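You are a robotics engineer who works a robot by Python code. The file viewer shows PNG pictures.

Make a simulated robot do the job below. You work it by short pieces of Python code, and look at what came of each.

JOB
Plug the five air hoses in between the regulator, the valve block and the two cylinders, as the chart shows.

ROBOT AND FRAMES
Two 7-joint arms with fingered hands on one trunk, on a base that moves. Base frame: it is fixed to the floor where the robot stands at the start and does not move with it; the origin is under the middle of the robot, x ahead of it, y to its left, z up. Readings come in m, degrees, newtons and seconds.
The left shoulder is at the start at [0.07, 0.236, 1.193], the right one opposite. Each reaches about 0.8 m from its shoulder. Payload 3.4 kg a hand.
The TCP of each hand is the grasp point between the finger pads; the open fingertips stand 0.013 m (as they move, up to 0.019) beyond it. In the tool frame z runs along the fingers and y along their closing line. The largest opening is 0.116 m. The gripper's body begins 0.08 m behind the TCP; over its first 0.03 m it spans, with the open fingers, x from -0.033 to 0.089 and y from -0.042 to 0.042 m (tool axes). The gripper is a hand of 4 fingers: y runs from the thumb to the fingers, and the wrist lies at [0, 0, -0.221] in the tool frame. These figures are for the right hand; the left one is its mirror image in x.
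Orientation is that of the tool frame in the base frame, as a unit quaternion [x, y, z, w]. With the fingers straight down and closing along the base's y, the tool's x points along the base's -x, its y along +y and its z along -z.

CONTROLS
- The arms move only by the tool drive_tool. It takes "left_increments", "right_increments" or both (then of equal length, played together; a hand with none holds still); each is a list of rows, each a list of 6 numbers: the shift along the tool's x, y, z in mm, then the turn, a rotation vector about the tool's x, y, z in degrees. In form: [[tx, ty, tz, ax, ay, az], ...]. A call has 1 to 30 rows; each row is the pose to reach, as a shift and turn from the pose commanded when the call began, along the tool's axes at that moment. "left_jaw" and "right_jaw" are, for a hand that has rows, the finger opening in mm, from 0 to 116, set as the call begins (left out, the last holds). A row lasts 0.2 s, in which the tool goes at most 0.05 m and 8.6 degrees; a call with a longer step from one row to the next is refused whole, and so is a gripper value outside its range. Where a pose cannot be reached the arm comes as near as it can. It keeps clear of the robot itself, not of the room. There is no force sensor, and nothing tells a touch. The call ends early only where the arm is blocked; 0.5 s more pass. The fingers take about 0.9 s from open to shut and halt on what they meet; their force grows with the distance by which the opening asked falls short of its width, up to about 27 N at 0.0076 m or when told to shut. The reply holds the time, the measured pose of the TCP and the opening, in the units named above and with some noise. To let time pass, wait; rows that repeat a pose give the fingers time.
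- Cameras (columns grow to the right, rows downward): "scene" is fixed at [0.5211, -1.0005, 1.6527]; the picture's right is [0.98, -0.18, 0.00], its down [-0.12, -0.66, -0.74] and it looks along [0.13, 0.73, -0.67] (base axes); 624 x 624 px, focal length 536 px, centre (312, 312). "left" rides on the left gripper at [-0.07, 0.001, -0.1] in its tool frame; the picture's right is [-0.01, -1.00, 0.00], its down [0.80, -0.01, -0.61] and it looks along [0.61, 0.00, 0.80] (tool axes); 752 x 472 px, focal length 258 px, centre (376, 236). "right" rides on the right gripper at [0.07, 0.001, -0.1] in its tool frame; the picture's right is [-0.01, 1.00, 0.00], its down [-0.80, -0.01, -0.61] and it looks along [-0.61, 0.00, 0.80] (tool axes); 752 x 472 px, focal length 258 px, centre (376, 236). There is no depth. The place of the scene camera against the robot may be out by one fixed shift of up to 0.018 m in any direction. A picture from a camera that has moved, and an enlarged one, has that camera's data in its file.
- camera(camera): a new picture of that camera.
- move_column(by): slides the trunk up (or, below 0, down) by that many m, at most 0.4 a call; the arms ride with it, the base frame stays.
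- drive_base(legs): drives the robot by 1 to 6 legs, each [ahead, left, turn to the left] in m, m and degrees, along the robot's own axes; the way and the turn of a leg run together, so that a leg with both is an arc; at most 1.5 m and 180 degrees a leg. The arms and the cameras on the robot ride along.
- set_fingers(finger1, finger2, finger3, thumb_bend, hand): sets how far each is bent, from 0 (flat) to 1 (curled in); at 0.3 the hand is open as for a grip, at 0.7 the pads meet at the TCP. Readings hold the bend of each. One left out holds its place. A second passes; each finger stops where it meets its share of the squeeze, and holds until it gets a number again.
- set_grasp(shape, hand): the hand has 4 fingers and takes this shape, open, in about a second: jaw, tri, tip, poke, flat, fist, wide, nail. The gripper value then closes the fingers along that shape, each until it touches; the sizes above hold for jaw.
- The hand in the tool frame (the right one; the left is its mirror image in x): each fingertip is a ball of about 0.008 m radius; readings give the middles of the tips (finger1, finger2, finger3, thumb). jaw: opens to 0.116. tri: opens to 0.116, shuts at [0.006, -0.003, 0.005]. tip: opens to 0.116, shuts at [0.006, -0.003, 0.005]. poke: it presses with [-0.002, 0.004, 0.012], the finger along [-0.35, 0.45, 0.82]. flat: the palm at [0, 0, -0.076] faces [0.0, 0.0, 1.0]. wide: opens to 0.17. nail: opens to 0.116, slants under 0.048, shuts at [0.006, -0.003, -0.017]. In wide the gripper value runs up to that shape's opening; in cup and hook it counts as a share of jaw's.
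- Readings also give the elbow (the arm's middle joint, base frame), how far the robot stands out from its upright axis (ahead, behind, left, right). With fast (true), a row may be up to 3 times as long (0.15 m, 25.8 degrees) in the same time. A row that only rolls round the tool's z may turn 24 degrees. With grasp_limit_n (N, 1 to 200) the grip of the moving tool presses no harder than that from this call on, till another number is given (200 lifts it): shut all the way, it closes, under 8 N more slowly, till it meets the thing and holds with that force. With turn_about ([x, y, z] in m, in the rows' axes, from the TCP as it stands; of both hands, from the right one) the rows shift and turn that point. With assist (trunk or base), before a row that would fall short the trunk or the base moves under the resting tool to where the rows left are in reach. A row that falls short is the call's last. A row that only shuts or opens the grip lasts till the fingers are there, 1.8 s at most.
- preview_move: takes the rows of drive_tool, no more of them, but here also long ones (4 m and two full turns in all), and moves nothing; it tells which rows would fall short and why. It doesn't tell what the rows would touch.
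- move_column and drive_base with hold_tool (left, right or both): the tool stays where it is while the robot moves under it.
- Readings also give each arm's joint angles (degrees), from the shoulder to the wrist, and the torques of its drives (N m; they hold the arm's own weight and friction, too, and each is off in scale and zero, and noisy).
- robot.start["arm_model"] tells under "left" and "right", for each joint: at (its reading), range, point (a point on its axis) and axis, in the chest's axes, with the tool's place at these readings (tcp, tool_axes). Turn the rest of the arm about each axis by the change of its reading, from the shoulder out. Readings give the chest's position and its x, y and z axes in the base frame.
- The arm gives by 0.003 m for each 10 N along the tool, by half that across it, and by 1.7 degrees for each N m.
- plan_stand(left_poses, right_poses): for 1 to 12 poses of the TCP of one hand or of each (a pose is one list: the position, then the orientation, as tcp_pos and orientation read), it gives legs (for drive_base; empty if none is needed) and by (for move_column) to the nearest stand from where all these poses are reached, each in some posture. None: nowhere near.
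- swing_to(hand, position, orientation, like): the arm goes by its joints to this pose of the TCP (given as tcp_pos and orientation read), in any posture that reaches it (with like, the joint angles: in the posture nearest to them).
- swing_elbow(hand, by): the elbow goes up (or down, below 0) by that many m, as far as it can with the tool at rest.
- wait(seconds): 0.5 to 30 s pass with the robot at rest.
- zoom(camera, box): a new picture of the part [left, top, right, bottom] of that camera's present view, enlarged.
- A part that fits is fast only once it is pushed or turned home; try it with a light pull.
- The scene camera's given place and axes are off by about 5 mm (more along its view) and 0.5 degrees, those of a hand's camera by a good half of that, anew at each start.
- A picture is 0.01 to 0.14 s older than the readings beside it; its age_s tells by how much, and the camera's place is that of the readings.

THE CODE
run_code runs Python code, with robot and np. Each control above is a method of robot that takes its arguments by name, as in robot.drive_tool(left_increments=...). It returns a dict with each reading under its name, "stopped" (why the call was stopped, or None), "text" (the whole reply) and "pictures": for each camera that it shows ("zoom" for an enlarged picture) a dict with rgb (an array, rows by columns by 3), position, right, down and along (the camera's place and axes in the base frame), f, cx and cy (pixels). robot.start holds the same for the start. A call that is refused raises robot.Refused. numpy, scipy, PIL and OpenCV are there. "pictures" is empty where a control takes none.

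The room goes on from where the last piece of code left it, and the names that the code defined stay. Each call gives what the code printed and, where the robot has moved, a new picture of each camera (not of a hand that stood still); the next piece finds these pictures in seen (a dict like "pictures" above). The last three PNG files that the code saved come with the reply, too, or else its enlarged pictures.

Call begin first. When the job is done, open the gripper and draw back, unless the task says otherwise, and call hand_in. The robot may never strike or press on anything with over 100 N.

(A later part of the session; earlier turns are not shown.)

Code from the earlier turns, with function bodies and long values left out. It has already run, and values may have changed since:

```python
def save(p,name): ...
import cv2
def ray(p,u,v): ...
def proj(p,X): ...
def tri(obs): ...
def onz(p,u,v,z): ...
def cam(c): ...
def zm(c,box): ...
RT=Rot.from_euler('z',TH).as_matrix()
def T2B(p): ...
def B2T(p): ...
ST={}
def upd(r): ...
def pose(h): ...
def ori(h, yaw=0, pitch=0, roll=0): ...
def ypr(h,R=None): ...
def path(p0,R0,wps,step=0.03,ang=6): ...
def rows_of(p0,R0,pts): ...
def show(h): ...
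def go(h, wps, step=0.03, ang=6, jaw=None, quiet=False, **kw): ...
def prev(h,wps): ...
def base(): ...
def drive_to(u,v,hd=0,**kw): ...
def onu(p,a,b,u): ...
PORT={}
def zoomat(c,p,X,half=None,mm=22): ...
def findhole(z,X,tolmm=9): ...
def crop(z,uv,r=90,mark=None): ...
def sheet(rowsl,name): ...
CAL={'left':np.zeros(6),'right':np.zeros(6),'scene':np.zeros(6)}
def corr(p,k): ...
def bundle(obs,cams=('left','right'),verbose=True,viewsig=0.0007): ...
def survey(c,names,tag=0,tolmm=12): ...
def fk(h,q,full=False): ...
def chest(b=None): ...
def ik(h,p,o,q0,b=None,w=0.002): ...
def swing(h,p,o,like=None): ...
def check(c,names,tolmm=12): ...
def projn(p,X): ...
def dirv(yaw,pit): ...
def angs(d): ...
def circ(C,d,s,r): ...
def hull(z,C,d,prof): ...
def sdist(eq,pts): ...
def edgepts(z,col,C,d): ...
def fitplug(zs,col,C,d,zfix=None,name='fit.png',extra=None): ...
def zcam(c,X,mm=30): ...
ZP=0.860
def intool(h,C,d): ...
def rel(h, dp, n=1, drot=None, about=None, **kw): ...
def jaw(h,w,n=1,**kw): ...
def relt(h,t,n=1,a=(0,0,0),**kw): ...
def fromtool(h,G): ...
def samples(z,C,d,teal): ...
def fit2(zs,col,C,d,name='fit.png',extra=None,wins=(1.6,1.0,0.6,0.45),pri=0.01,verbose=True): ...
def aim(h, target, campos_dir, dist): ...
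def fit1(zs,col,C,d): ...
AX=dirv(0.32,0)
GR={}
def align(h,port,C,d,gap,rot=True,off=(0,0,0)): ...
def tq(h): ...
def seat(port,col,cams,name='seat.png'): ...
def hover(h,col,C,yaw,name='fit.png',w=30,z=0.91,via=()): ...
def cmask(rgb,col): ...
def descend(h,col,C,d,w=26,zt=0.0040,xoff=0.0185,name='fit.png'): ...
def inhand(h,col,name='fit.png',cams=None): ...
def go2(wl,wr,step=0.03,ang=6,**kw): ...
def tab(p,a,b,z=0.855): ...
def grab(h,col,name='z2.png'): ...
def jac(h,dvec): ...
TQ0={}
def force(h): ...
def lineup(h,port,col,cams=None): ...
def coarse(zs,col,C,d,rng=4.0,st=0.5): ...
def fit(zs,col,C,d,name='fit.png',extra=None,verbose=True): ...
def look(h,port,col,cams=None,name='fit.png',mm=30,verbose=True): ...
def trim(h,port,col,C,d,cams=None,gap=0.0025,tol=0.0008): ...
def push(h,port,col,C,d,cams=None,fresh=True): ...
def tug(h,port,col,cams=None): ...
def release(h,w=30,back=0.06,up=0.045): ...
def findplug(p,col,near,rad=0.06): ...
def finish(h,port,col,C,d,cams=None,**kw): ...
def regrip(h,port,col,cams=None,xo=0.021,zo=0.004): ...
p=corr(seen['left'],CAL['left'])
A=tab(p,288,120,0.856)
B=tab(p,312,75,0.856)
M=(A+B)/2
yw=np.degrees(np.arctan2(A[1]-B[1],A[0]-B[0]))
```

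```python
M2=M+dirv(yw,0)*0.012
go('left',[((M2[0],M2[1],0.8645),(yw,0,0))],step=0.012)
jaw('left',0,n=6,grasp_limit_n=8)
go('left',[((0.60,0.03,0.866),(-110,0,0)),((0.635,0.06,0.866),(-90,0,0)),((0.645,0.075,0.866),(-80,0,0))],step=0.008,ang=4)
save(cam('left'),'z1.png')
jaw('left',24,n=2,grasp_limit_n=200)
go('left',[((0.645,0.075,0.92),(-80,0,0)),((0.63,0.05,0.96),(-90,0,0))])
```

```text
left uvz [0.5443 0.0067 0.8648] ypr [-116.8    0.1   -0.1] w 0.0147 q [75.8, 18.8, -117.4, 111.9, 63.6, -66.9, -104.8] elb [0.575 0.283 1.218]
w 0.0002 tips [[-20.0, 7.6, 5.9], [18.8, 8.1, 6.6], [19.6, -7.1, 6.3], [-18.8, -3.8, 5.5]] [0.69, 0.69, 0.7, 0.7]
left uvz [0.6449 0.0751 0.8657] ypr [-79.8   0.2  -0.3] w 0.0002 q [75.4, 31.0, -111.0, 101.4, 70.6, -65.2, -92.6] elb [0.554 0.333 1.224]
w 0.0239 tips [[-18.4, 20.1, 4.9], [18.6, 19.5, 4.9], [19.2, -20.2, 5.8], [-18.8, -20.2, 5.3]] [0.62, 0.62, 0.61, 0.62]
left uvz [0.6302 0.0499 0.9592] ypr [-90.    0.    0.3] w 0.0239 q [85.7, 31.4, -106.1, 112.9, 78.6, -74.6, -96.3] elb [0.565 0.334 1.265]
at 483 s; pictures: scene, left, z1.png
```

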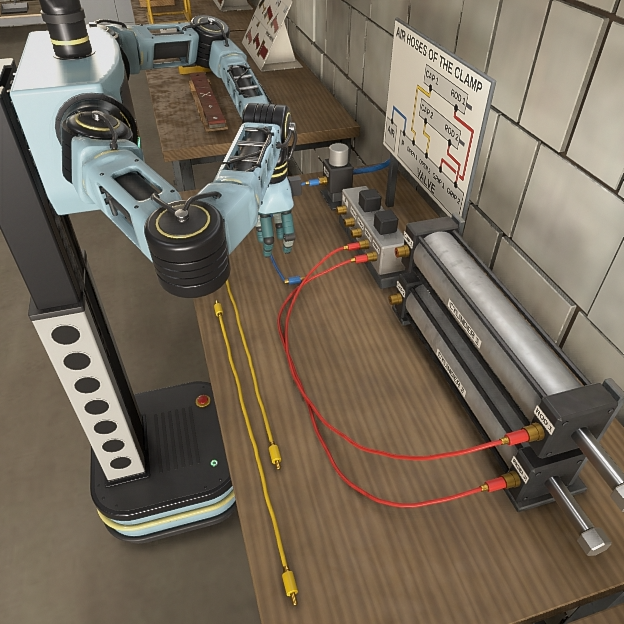

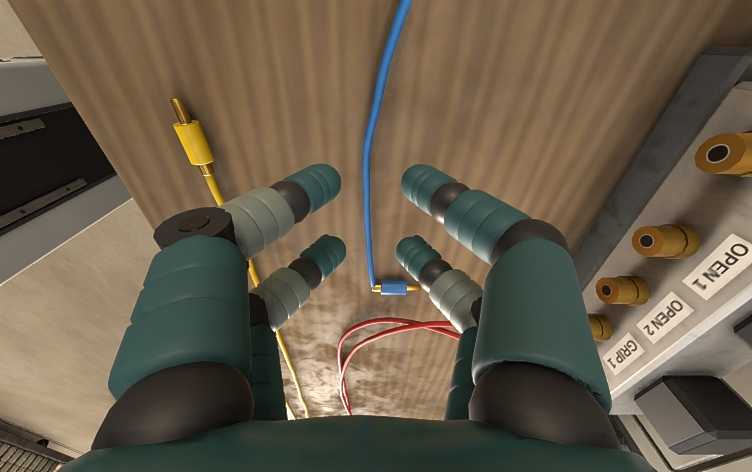

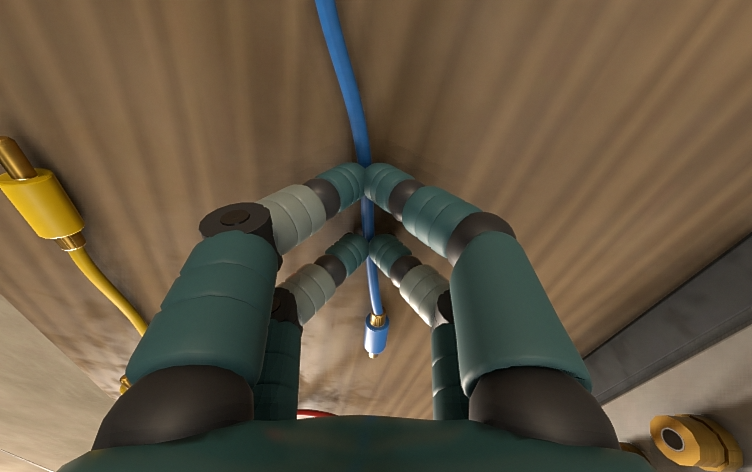

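```python
save(zm('left',[335,250,455,325]),'z1.png')
save(zm('scene',[250,235,350,335]),'z2.png')
p=corr(cam('left'),CAL['left'])
for a,b in [(394,288),(374,286),(368,250),(366,200),(368,150),(380,90),(404,5)]: print((a,b),tab(p,a,b,0.857))
```

```text
(394, 288) [ 0.652  -0.1061  0.857 ]
(374, 286) [ 0.6297 -0.1028  0.857 ]
(368, 250) [ 0.6235 -0.0505  0.857 ]
(366, 200) [0.6223 0.0054 0.857 ]
(368, 150) [0.6244 0.0482 0.857 ]
(380, 90) [0.6327 0.0879 0.857 ]
(404, 5) [0.6453 0.1298 0.857 ]
at 483 s; pictures: z1.png, z2.png
```

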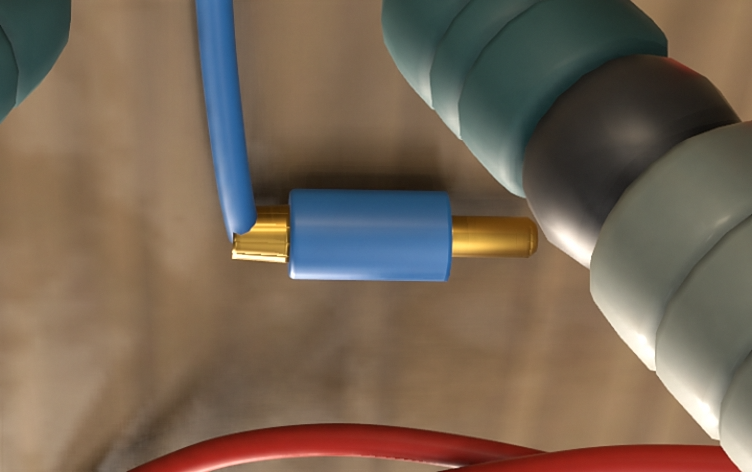

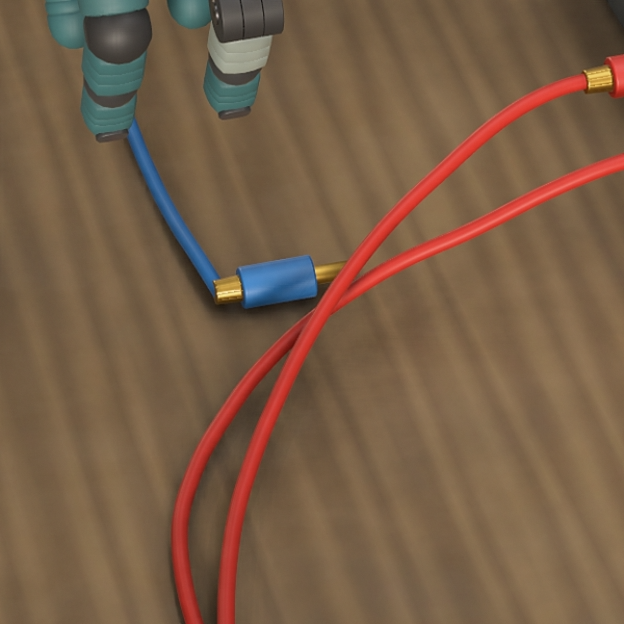

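```python
go('right',[((0.58,-0.35,1.10),(0,0,0))])
go('left',[((0.65,-0.03,0.97),(-45,0,0)),((0.665,-0.103,0.95),(0,0,0))],jaw=24)
p=corr(cam('left'),CAL['left']);C=findplug(p,'blue',(0.652,-0.104));print(C)
z=zcam('left',C,mm=45);C,d=fitplug([z],'blue',C,dirv(0,0),zfix=ZP)
```

```text
right uvz [ 0.58   -0.3528  1.0994] ypr [-0.2 -0.3  0.2] w 0.0296 q [74.3, 93.2, -68.4, 133.9, 95.0, -93.6, -49.2] elb [ 0.327 -0.529  1.298]
left uvz [ 0.6632 -0.1032  0.9504] ypr [-0.  -0.3  0.1] w 0.0239 q [78.5, -0.6, -98.6, 78.0, 80.5, -79.5, -9.4] elb [0.585 0.186 1.235]
[ 0.6545 -0.1054  0.86  ]
plug C [ 0.6542 -0.1051  0.8599] yaw/pitch [-0.8 -0.2] [(175, 0.07, 0.97)]
at 489 s; pictures: scene, right, left, fit.png
```

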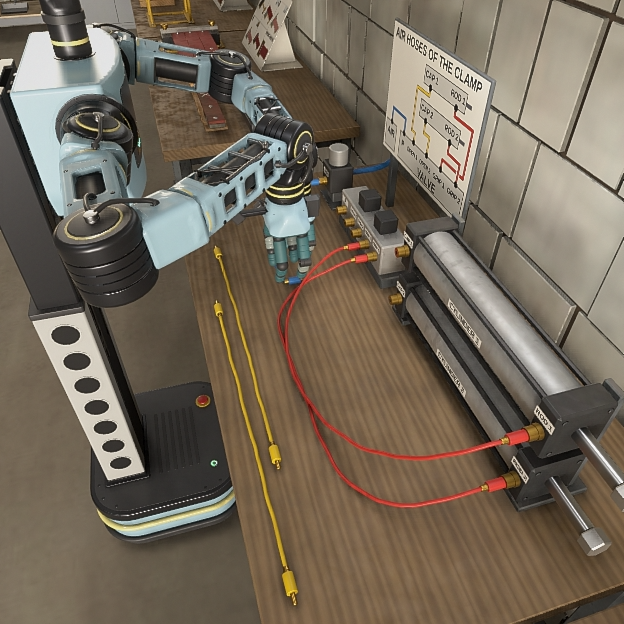

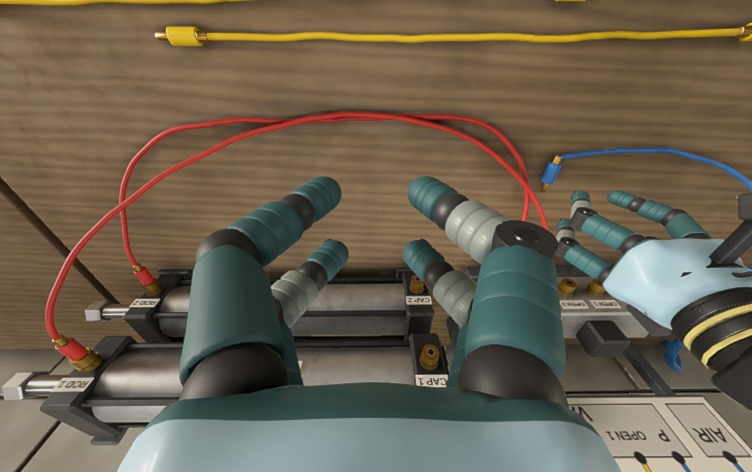

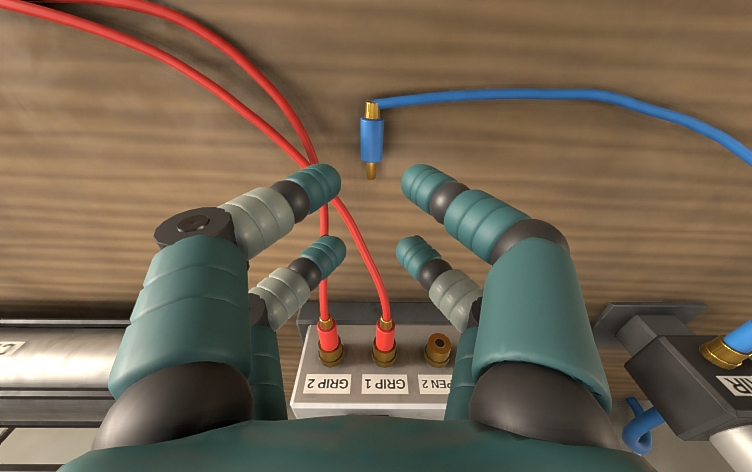

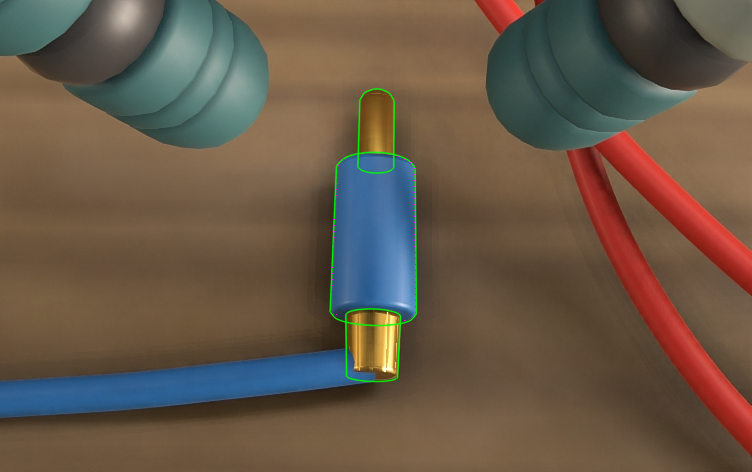

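```python
def tcp_for(h,C,o,g):
    return np.array(C)-(RT.T@ori(h,*o))@np.array(g)
g=(0.019,0,0.0052);o=(-1,-25,0);T=tcp_for('left',C,o,g);print(T,ik('left',T,o,ST['left_joint angles']),ik('left',tcp_for('left',(0.573,-0.106,0.86),(-103,-25,0),g),(-103,-25,0),ST['left_joint angles']))
go('left',[(T+[0,0,0.04],o)],step=0.015,ang=4)
go('left',[(T+[0,0,0.008],o)],step=0.01)
z=zcam('left',C);C,d=fit([z],'blue',C,d);gg=intool('left',C,d);print(gg)
```

```text
[ 0.6392 -0.1048  0.8727] (array([ 63., -18., -93.,  32.,  91., -87., -41.]), np.float64(0.0), array([0.542, 0.107, 1.179])) (array([  73.,  -22., -118.,   66.,   79.,  -89.,  -98.]), np.float64(0.0), array([0.546, 0.091, 1.208]))
left uvz [ 0.6393 -0.1059  0.9131] ypr [ -1.1 -24.9  -0.3] w 0.0239 q [68.9, -11.3, -94.4, 46.2, 96.1, -88.8, -33.4] elb [0.561 0.14  1.196]
left uvz [ 0.6392 -0.1039  0.8807] ypr [ -1.1 -25.   -0.3] w 0.0239 q [65.3, -14.2, -95.4, 38.8, 94.2, -86.6, -37.7] elb [0.554 0.121 1.187]
plug C [ 0.6528 -0.1043  0.8583] yaw/pitch [-1.  -1.3] [(236, 0.05)]
(array([ 0.0218, -0.    ,  0.0146]), array([ 0.9157,  0.    , -0.4019]))
at 493 s; pictures: scene, left, fit.png
```

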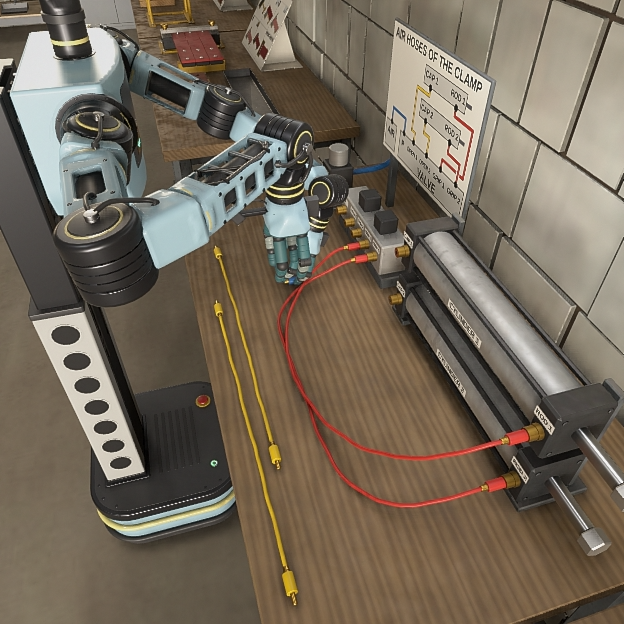

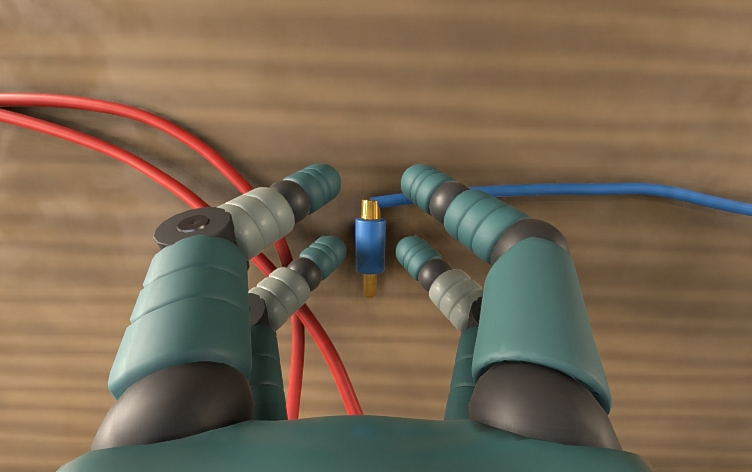

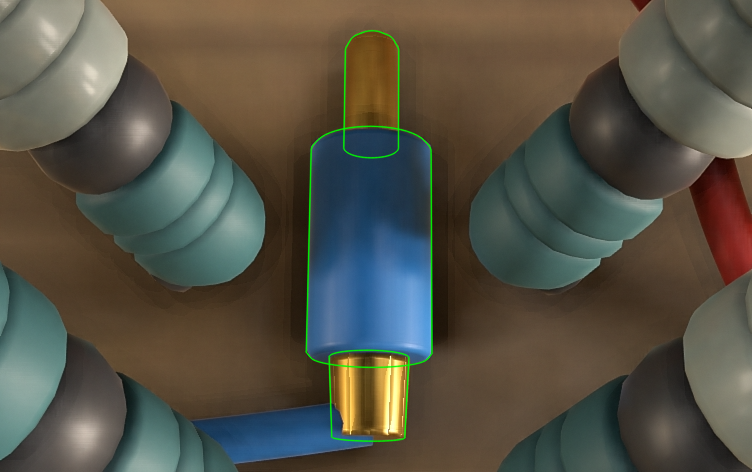

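```python
relt('left',(0.0028,0,0.009),2);jaw('left',0,n=6,grasp_limit_n=6)
W=[]
for yw,F,zz in [(-1,(0.628,-0.10),0.865),(-25,(0.605,-0.088),0.866),(-60,(0.588,-0.08),0.866),(-103,(0.578,-0.078),0.865),(-103,(0.578,-0.078),0.861)]:
    Cc=np.array([F[0],F[1],zz])+dirv(yw,0)*0.024;o=(yw,-22,0);W.append((tcp_for('left',Cc,o,g),o))
ok=go('left',W,step=0.008,ang=4)
save(cam('left'),'z1.png')
if ok:
    jaw('left',26,n=2,grasp_limit_n=200);rel('left',(0,0,0.04),4)
    go('left',[((0.577,-0.085,0.92),(-103,0,0))])
```

```text
w 0.0001 tips [[-19.1, 9.0, 6.1], [19.5, 11.0, 4.1], [19.4, -15.7, 3.7], [-19.6, -3.7, 5.7]] [0.69, 0.68, 0.65, 0.7]
left uvz [ 0.5767 -0.0856  0.8749] ypr [-103.5  -22.3   -0.5] w 0.0001 q [71.6, -16.6, -114.0, 72.5, 75.1, -89.6, -97.2] elb [0.556 0.114 1.201]
w 0.0266 tips [[-18.8, 21.3, 5.2], [19.1, 20.6, 5.8], [18.5, -20.3, 3.9], [-19.9, -21.1, 5.2]] [0.61, 0.61, 0.61, 0.61]
left uvz [ 0.5769 -0.0841  0.9202] ypr [-102.8   -0.     0.5] w 0.0265 q [75.3, 4.8, -104.1, 98.0, 72.4, -77.2, -95.4] elb [0.585 0.214 1.22 ]
at 506 s; pictures: scene, left, z1.png
```

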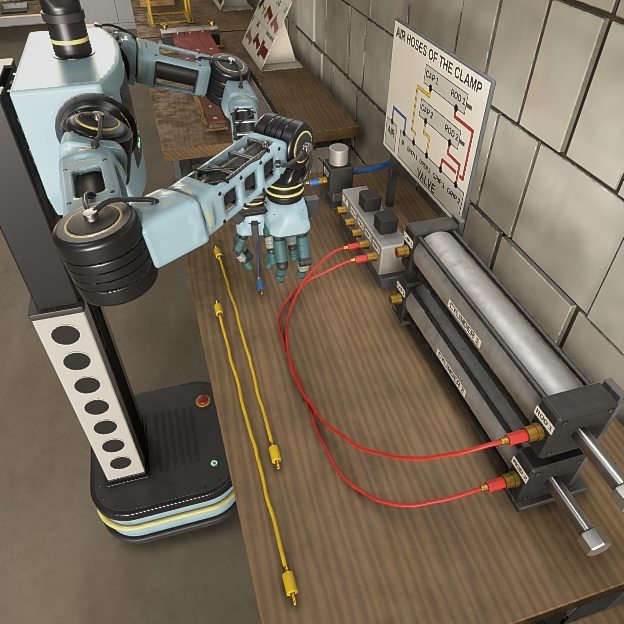

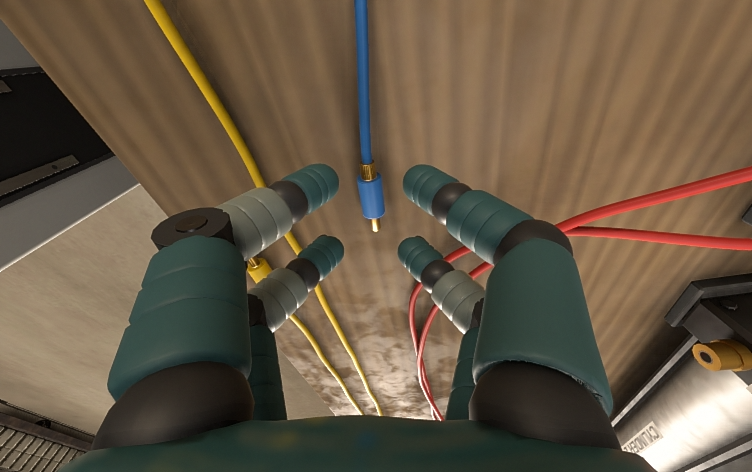

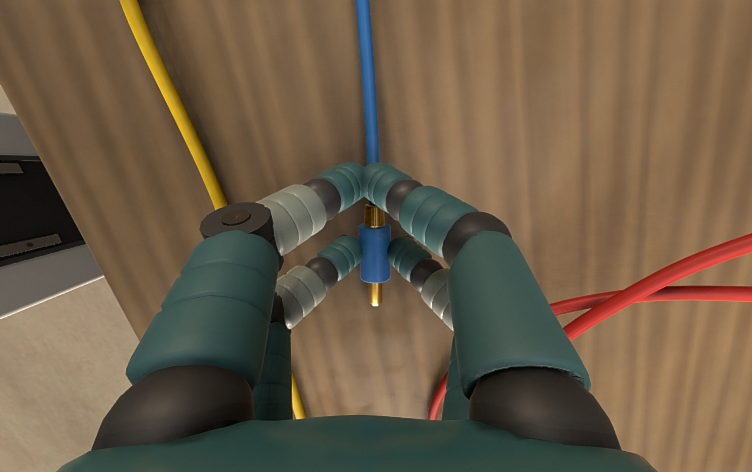

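```python
def grab(h,col,name='z2.png'):
    g=GR[h][0];zt=0.5*g[2]+0.5*(ST[h+'_tcp_pos'][2]-ZP)
    if zt>0.0062 and ST[h+'_tcp_pos'][2]>0.8645: relt(h,(0,0,min(0.002,zt-0.005)),1)
    jaw(h,0,n=6,grasp_limit_n=6)
    sg=-1 if h=='right' else 1
    GR[h]=(np.array([g[0],0,0.0055]),np.array([sg*1.,0,0]))
    jaw(h,0,n=3,grasp_limit_n=200)
    rel(h,(0,0,0.03),4)
    return inhand(h,col,name)
C,d=hover('left','blue',(0.572,-0.102),-98,name=None)
C,d=descend('left','blue',C,d,w=28,name='z1.png')
C,d=grab('left','blue')
```

```text
left uvz [ 0.5735 -0.084   0.9098] ypr [-98.    0.1  -0.1] w 0.0299 q [73.7, 4.6, -104.6, 97.1, 71.5, -76.8, -91.0] elb [0.579 0.212 1.21 ]
plug C [ 0.5707 -0.1021  0.8599] yaw/pitch [-96.6  -0.7] [(203, 0.16, 0.77)]
plug C [ 0.5707 -0.1025  0.8599] yaw/pitch [-96.5  -4. ] [(238, 0.13, 0.92)]
plug C [ 0.5713 -0.1038  0.8589] yaw/pitch [-95.9  -2.1] [(232, 0.05, 0.98)]
  in tool [19.9 -0.6 13. ] [ 0.997 -0.01   0.082] tcp z 0.874
plug C [ 0.5725 -0.1026  0.8586] yaw/pitch [-95.9  -3.5] [(245, 0.07, 0.9)]
  in tool [17.5 -1.3  5.5] [ 0.997 -0.011  0.078] tcp z 0.8651
   tq [9.3, -1.99, 4.63, 1.43, 0.07, 0.1, 0.1] tcp [ 0.5741 -0.0856  0.8633] w 0.0278
w 0.0001 tips [[-19.6, 10.5, 6.1], [19.3, 11.2, 5.2], [18.8, -14.8, 5.7], [-19.5, -8.7, 5.9]] [0.68, 0.67, 0.65, 0.7]
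w 0.0001 tips [[-19.1, 9.1, 5.9], [18.8, 10.4, 3.9], [18.5, -13.6, 5.1], [-19.5, -8.7, 5.9]] [0.69, 0.68, 0.66, 0.7]
plug C [ 0.5732 -0.1035  0.8842] yaw/pitch [-94.7  -2.7] [(128, 0.06)]
  grip [17.4 -1.2  7.6] [ 0.998 -0.034  0.046] tips [[-19.1, 9.1, 5.9], [18.8, 10.4, 3.9], [18.5, -13.6, 5.1], [-19.5, -8.7, 5.9]]
at 514 s; pictures: scene, left, z1.png, z2.png
```

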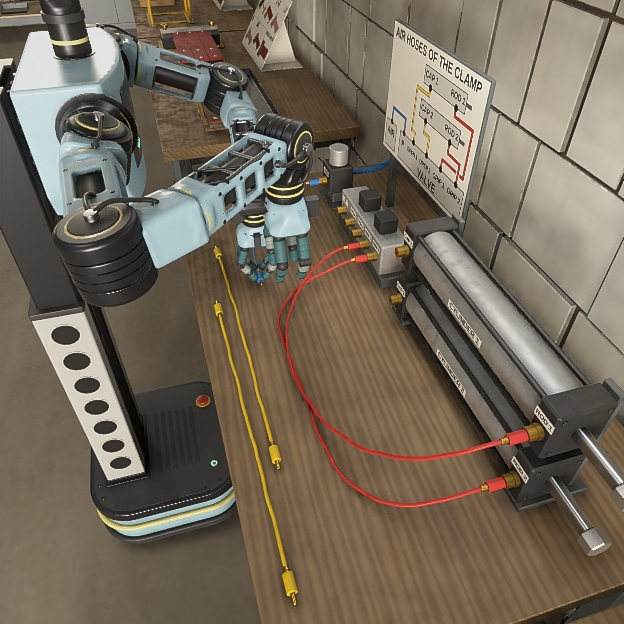

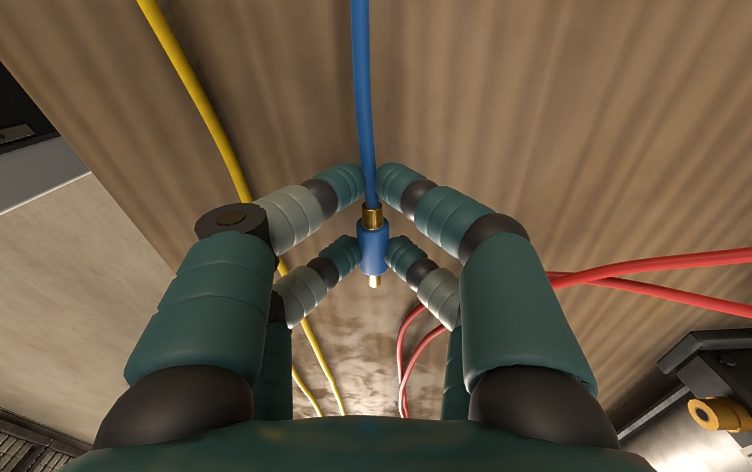

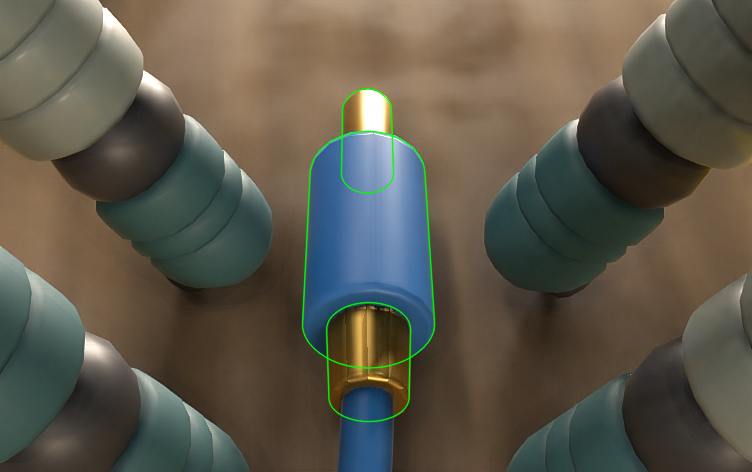

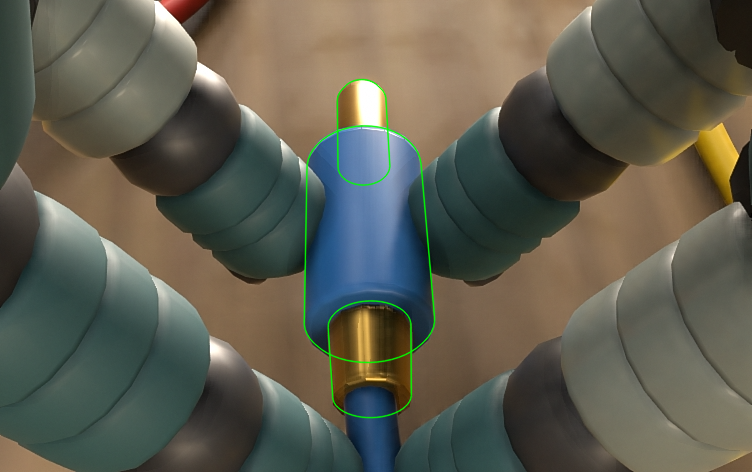

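```python
go('left',[((0.62,-0.04,0.91),(-65,0,0)),((0.685,0.02,0.92),(-25,0,0)),((0.735,0.0677,0.924),(-2,2,0))],step=0.012,ang=4)
go('right',[((0.63,-0.22,1.06),(35,12,0)),((0.68,-0.13,0.995),(62,24,0))],jaw=116)
C,d=lineup('left','P','blue')
```

```text
left uvz [0.7343 0.0697 0.9256] ypr [-1.8  2.4 -0.2] w 0.0001 q [72.4, 28.1, -92.4, 88.6, 72.4, -77.8, -29.0] elb [0.56  0.322 1.215]
right uvz [ 0.6769 -0.1266  0.9962] ypr [62.2 23.9 -0.1] w 0.1155 q [69.6, 56.7, -85.0, 122.1, 72.4, -61.8, -86.5] elb [ 0.478 -0.468  1.229]
   left shift [-0.1  2.   0.1]   right shift [0.2 0.1 0.4]plug C [0.7516 0.0692 0.9202] yaw/pitch [-0.  -0.7] [(138, 0.09), (128, 0.1)]
  tip-hole mm [-33.9   1.4   3.9] ang [-0.  -0.7] grip [17.1  0.2  6. ] [ 0.998 -0.033  0.052]
  tip-hole mm [-25.8  -0.5  -1.4] ang [-0.  -0.9] grip [16.4 -0.5  7.4] [ 0.998 -0.034  0.057]
   left shift [-0.   0.5 -0. ]   right shift [-0.2 -0.  -0.3]plug C [0.7745 0.0671 0.9169] yaw/pitch [0.2 0.3] [(114, 0.11), (92, 0.1)]
  tip-hole mm [-11.   -0.5   1.2] ang [0.2 0.3] grip [16.7  0.3  7.2] [ 0.998 -0.027  0.05 ]
   left shift [0.2 0.5 0.4]   right shift [-0.2 -0.  -0.3]plug C [0.7752 0.0677 0.9156] yaw/pitch [0.3 0.1] [(118, 0.06), (95, 0.1)]
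  tip-hole mm [-10.3   0.1  -0.3] ang [0.3 0.1] grip [17.3 -1.2  7.7] [ 0.998 -0.029  0.054]
   left shift [ 0.5 -0.4  0.6]   right shift [-0.2 -0.  -0.2]plug C [0.7814 0.0673 0.9155] yaw/pitch [0.3 0.2] [(122, 0.1), (75, 0.08)]
  tip-hole mm [-4.2 -0.3 -0.3] ang [0.3 0.2] grip [17.3 -0.9  6.9] [ 0.998 -0.031  0.048]
left uvz [0.7637 0.0668 0.9215] ypr [-1.5  3.   0.1] w 0.0001 q [72.6, 24.3, -91.5, 80.4, 72.7, -77.2, -33.0] elb [0.567 0.304 1.208]
at 526 s; pictures: scene, right, left, z1.png, z2.png, z3.png
```

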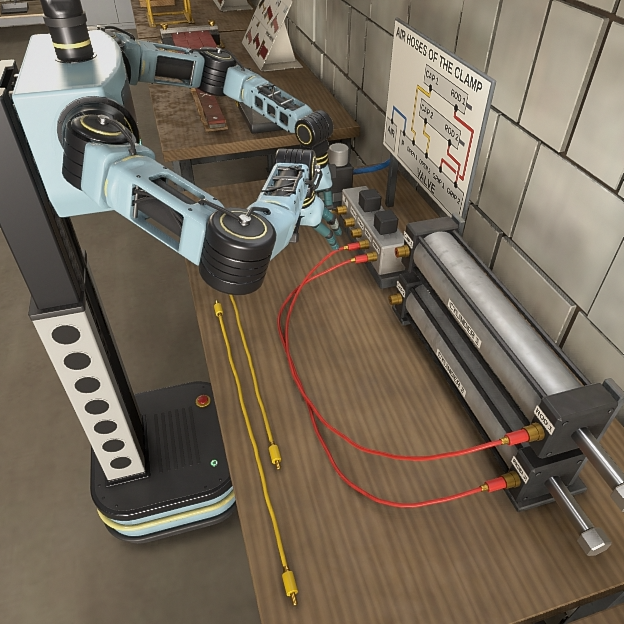

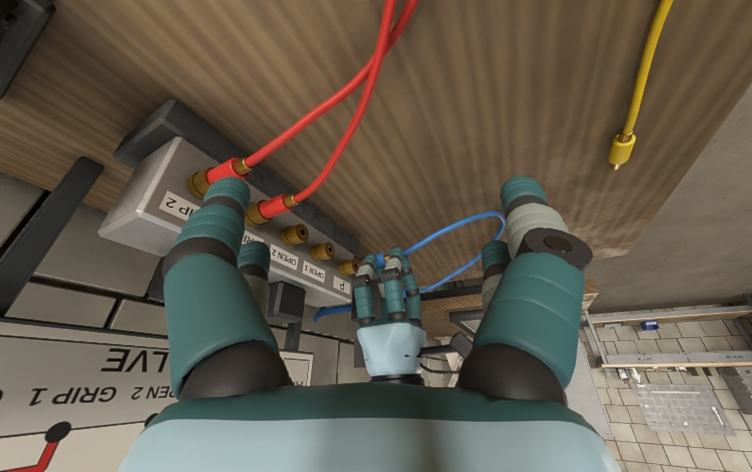

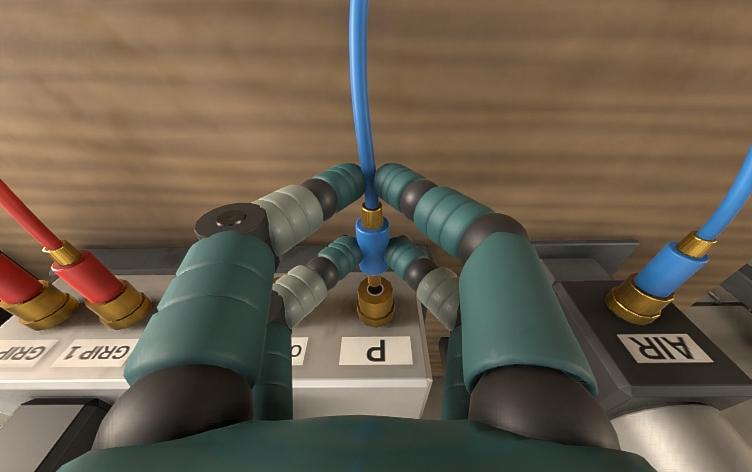

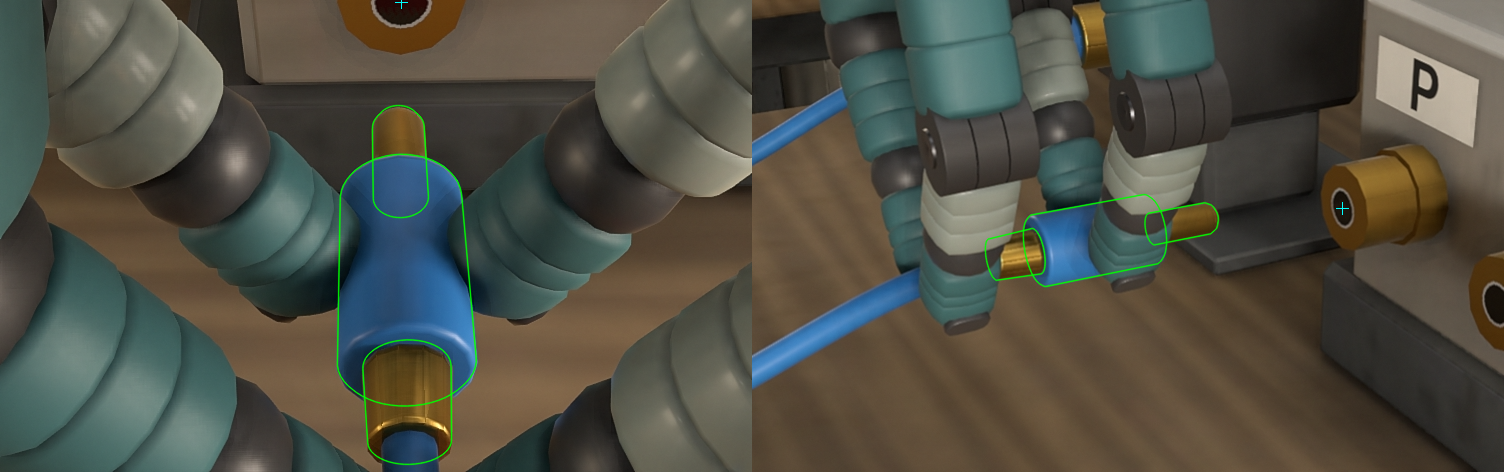

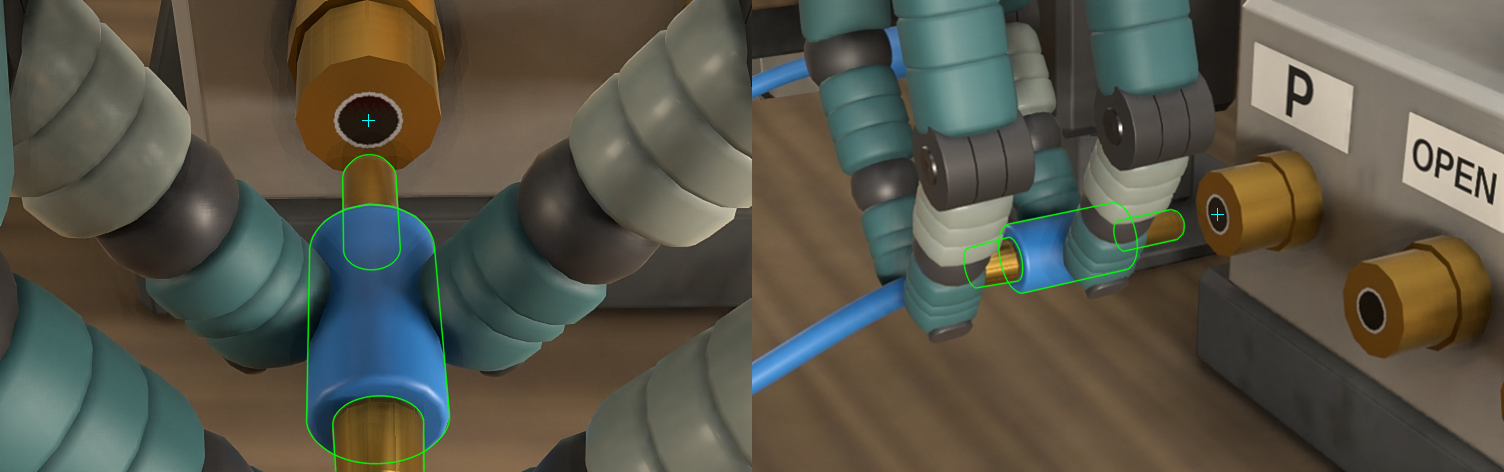

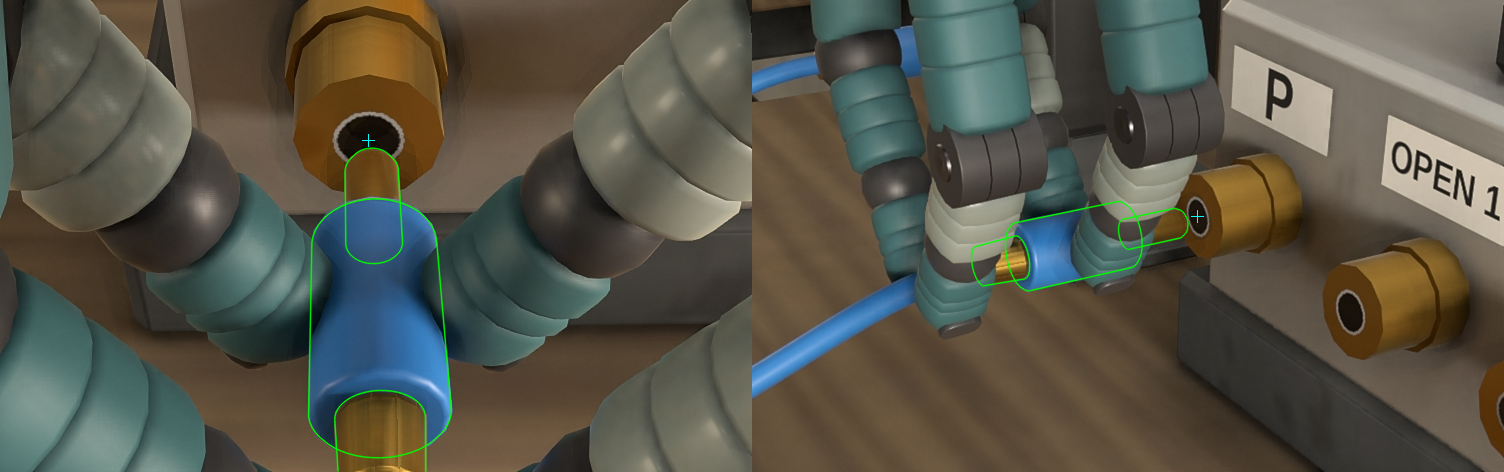

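```python
C,d,ok=finish('left','P','blue',C,d,w=30);print(ok)
```

```text
step 7.2 F 1.0  tip-hole mm [ 2.8  0.1 -0. ] ang [0.3 0.3] grip [16.4 -0.6  7. ] [ 0.998 -0.031  0.05 ]
step 5.0 F 4.1  tip-hole mm [ 5.  -0.7  0.3] ang [-0.1 -1.8] grip [15.4  0.9  5.9] [ 0.996 -0.026  0.087]
step 5.0 F 5.7  tip-hole mm [ 9.5 -1.3  0.7] ang [-0.4 -1.4] grip [16.7  1.8  7.5] [ 0.996 -0.022  0.083]
step 3.0 F 9.6  tip-hole mm [16.9 -0.  -4.5] ang [-1.  -2.2] grip [20.7 -2.3 10.6] [ 0.996 -0.01   0.093]
HOME
pull F -6.1  tip-hole mm [18.1 -0.1 -6. ] ang [-1.4 -0.9] grip [23.8 -2.4 13.3] [0.997 0.001 0.078]
F -3.9 fast
w 0.0322 tips [[-18.7, 24.0, 3.6], [19.8, 23.6, 5.4], [18.6, -22.9, 4.4], [-19.0, -23.8, 3.4]] [0.59, 0.6, 0.59, 0.59]
left uvz [0.7091 0.0675 1.0172] ypr [-1.5  3.3  0.1] w 0.0321 q [79.9, 32.7, -86.8, 102.5, 77.8, -88.3, -21.6] elb [0.563 0.342 1.246]
plug C [0.7964 0.0673 0.9155] yaw/pitch [0.5 0.9] [(161, 0.09), (185, 0.13)]
P tip-hole [10.8 -0.2  0.1]
True
at 536 s; pictures: scene, left, z3.png, z1.png, seat.png
```

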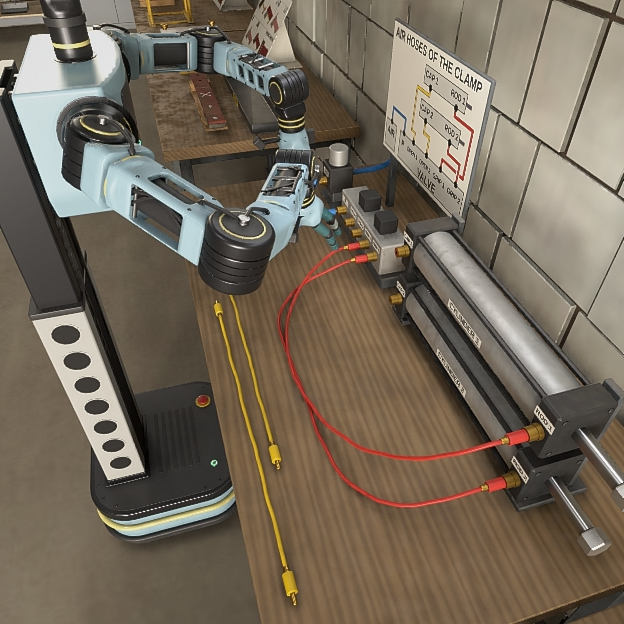

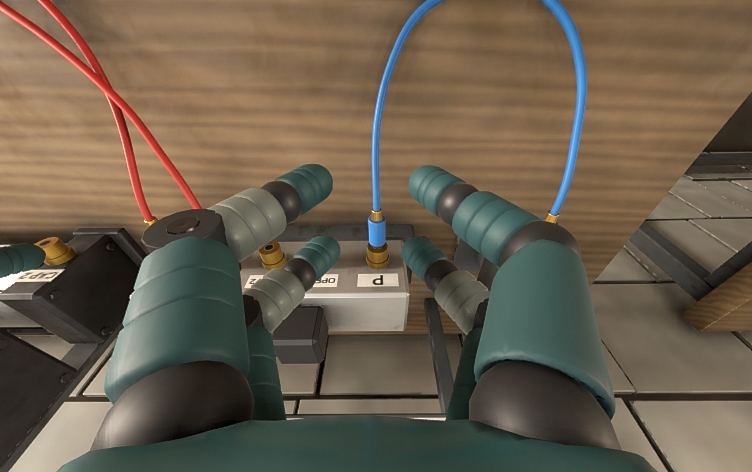

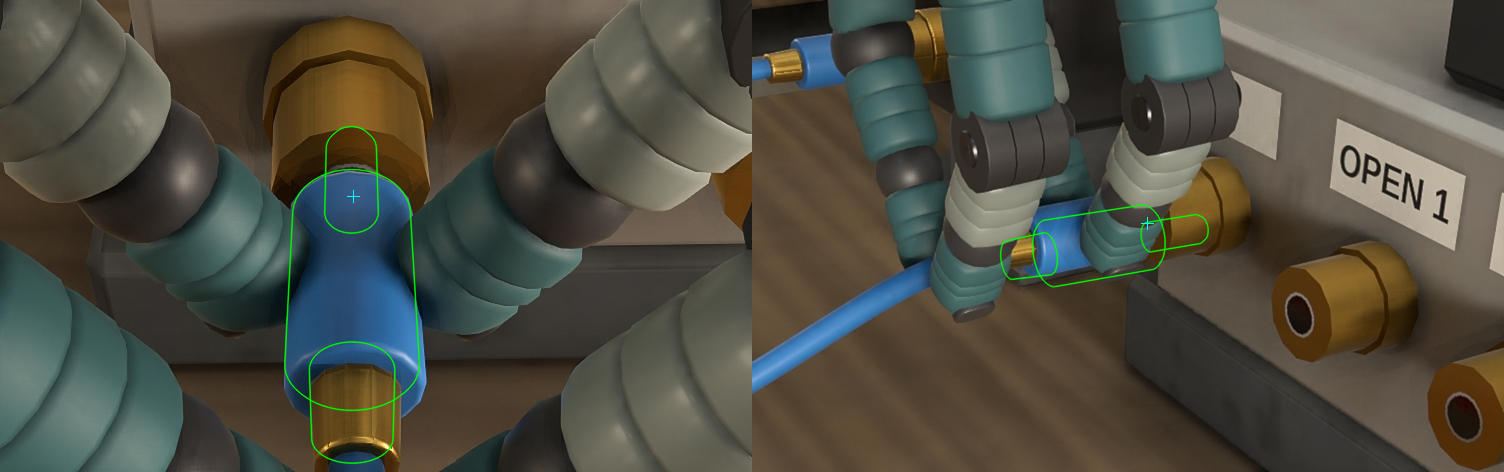

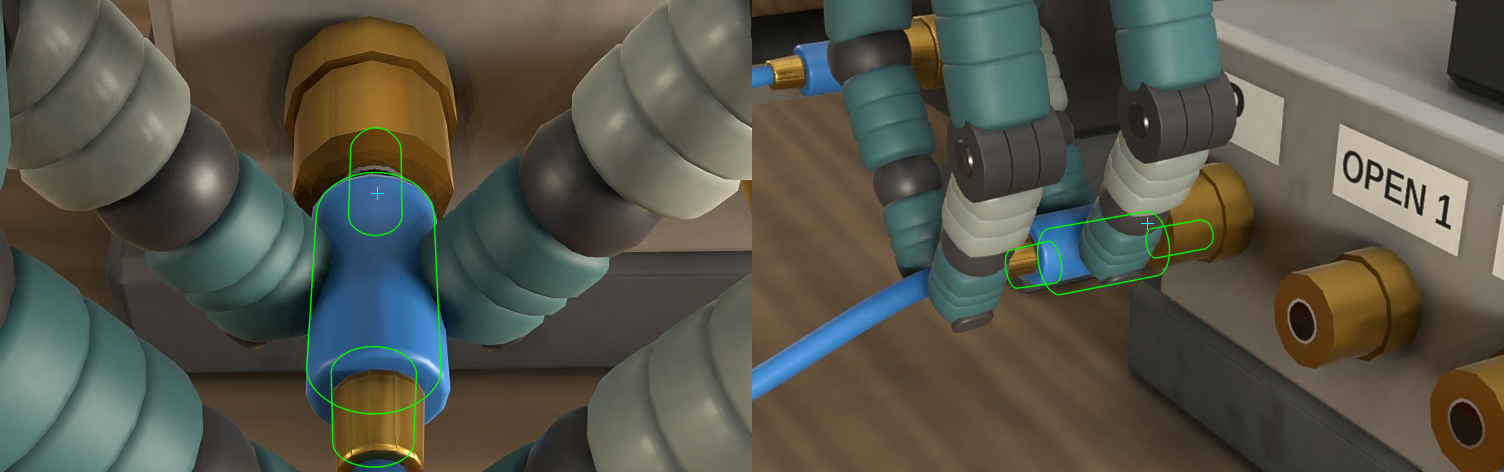

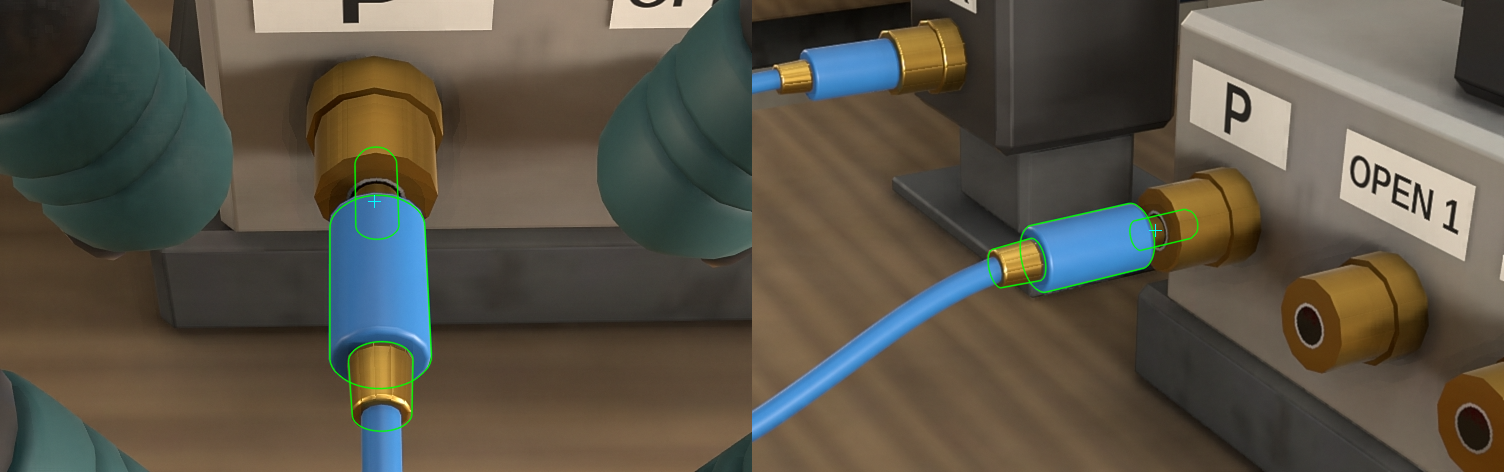

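```python
def lookin(h,port,col,cams=None,name='z3.png',dep0=None):
    # plug is in the port: start the fit on the axis, at the best of several depths
    cams=cams or [h,'left' if h=='right' else 'right'];H=PORT[port]
    zs=[z for z in (zcam(c,H-AX*0.010) for c in cams) if z is not None]
    best=[]
    for dep in np.arange(0.002,0.0176,0.0015):
        C=H+AX*(dep-0.03);C2=coarse(zs,col,C,AX,rng=1.0,st=0.5);best.append((edgescore(zs,col,C2,AX),dep,C2))
    best.sort(key=lambda b:-b[0]);C=best[0][2]
    C,d=fit2(zs,col,C,AX,name=name,extra=H,wins=(0.8,0.6,0.45),pri=0.15,verbose=False)
    GR[h]=intool(h,C,d)
    print('  in: tip-hole',((C+d*0.03-H)*1000).round(1),'grip',(GR[h][0]*1000).round(1),[(round(b[0],2),round(b[1]*1000,1)) for b in best[:3]])
    return C,d
def edgescore(zs,col,C,d):
    tot=0
    for z in zs:
        m,teal=cmask(z['rgb'],col)
        td=cv2.dilate(cv2.morphologyEx(teal.astype(np.uint8),cv2.MORPH_OPEN,np.ones((3,3),np.uint8)),np.ones((9,9),np.uint8))
        sm,s=samples(z,C,d,td*0);sm=sm[1:]
        P=np.vstack([a for a,b in sm]);N=np.vstack([b for a,b in sm])
        im=cv2.GaussianBlur(np.sqrt(z['rgb'].astype(np.float32))*16,(0,0),max(1.0,0.25*s));im=im-0.55*im.mean(-1,keepdims=True)
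        gx=cv2.Sobel(im,cv2.CV_32F,1,0,ksize=3)*(1-td[...,None]);gy=cv2.Sobel(im,cv2.CV_32F,0,1,ksize=3)*(1-td[...,None])
        X=P[:,0].astype(int);Y=P[:,1].astype(int)
        tot+=np.tanh(np.linalg.norm(gx[Y,X]*N[:,0,None]+gy[Y,X]*N[:,1,None],axis=-1)/30).mean()
    return tot
def retake(h,port,col,dep,ro=0,cams=None,xo=0.021,zo=0.005,w=26):
    o=(0.32,1.0,ro);R=RT.T@ori(h,*o);sg=-1 if h=='right' else 1
    Cp=PORT[port]+AX*(dep-0.03);T=Cp-R@np.array([sg*xo,0,zo])
    go(h,[(T-R[:,2]*0.045-AX*0.004,o)],step=0.02,jaw=w,quiet=True);go(h,[(T,o)],step=0.01)
    C,d=lookin(h,port,col,cams,name='z1.png')
    e=GR[h][0]-np.array([sg*xo,0,zo]);e[0]=0
    if np.linalg.norm(e)>0.0015: relt(h,np.clip(e*0.7,-.002,.002),1)
    TQ0[h]=np.array(ST[h+'_joint torques'])
    jaw(h,0,n=5,grasp_limit_n=6);jaw(h,0,n=3,grasp_limit_n=200)
    return lookin(h,port,col,cams,name='z2.png')
def push2(h,port,col,cams=None,n=7):
    Fm=0;x0=abs(GR[h][0][0])
    for i in range(n):
        rel(h,AX*0.003,1);F=force(h);Fm=max(F,Fm);print('F %.1f'%F,end='')
        C,d=lookin(h,port,col,cams);dep=(C+d*0.03-PORT[port])@AX
        if dep>0.0148 and F>15: print('HOME');return True
        if F>27 or x0-abs(GR[h][0][0])>0.007: print('STOP');return False
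    return False
C,d=retake('left','P','blue',0.0108)
ok=push2('left','P','blue')
```

```text
left uvz [0.7751 0.0688 0.9197] ypr [-0.1  1.1 -0.3] w 0.0248 q [72.2, 21.5, -90.5, 73.6, 75.1, -77.7, -36.1] elb [0.572 0.291 1.205]
  in: tip-hole [10.4 -0.6  1.1] grip [20.8  1.9  4.3] [(np.float64(1.28), np.float64(11.0)), (np.float64(1.27), np.float64(9.5)), (np.float64(1.23), np.float64(12.5))]
w 0.0017 tips [[-18.6, 10.5, 5.6], [18.5, 11.5, 5.4], [18.5, -16.2, 3.6], [-17.8, -7.8, 5.8]] [0.68, 0.68, 0.64, 0.7]
w 0.0018 tips [[-19.4, 8.6, 5.5], [19.4, 9.7, 4.1], [18.9, -15.8, 5.0], [-18.2, -8.1, 4.7]] [0.69, 0.69, 0.66, 0.7]
  in: tip-hole [10.4 -0.5 -0.7] grip [20.2 -1.6  4.6] [(np.float64(0.68), np.float64(11.0)), (np.float64(0.68), np.float64(9.5)), (np.float64(0.64), np.float64(12.5))]
F 3.8  in: tip-hole [ 9.7 -0.5 -0.4] grip [19.3 -1.5  4.2] [(np.float64(0.69), np.float64(11.0)), (np.float64(0.68), np.float64(9.5)), (np.float64(0.68), np.float64(12.5))]
F 13.3  in: tip-hole [ 6.5 -0.3 -1.6] grip [14.  -2.2  4.7] [(np.float64(0.62), np.float64(8.0)), (np.float64(0.61), np.float64(6.5)), (np.float64(0.6), np.float64(17.0))]
F 17.4  in: tip-hole [18.  -1.1 -1. ] grip [24.3 -1.4  5.6] [(np.float64(0.69), np.float64(17.0)), (np.float64(0.64), np.float64(15.5)), (np.float64(0.6), np.float64(14.0))]
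HOME
at 545 s; pictures: scene, left, z1.png, z2.png, z3.png
```

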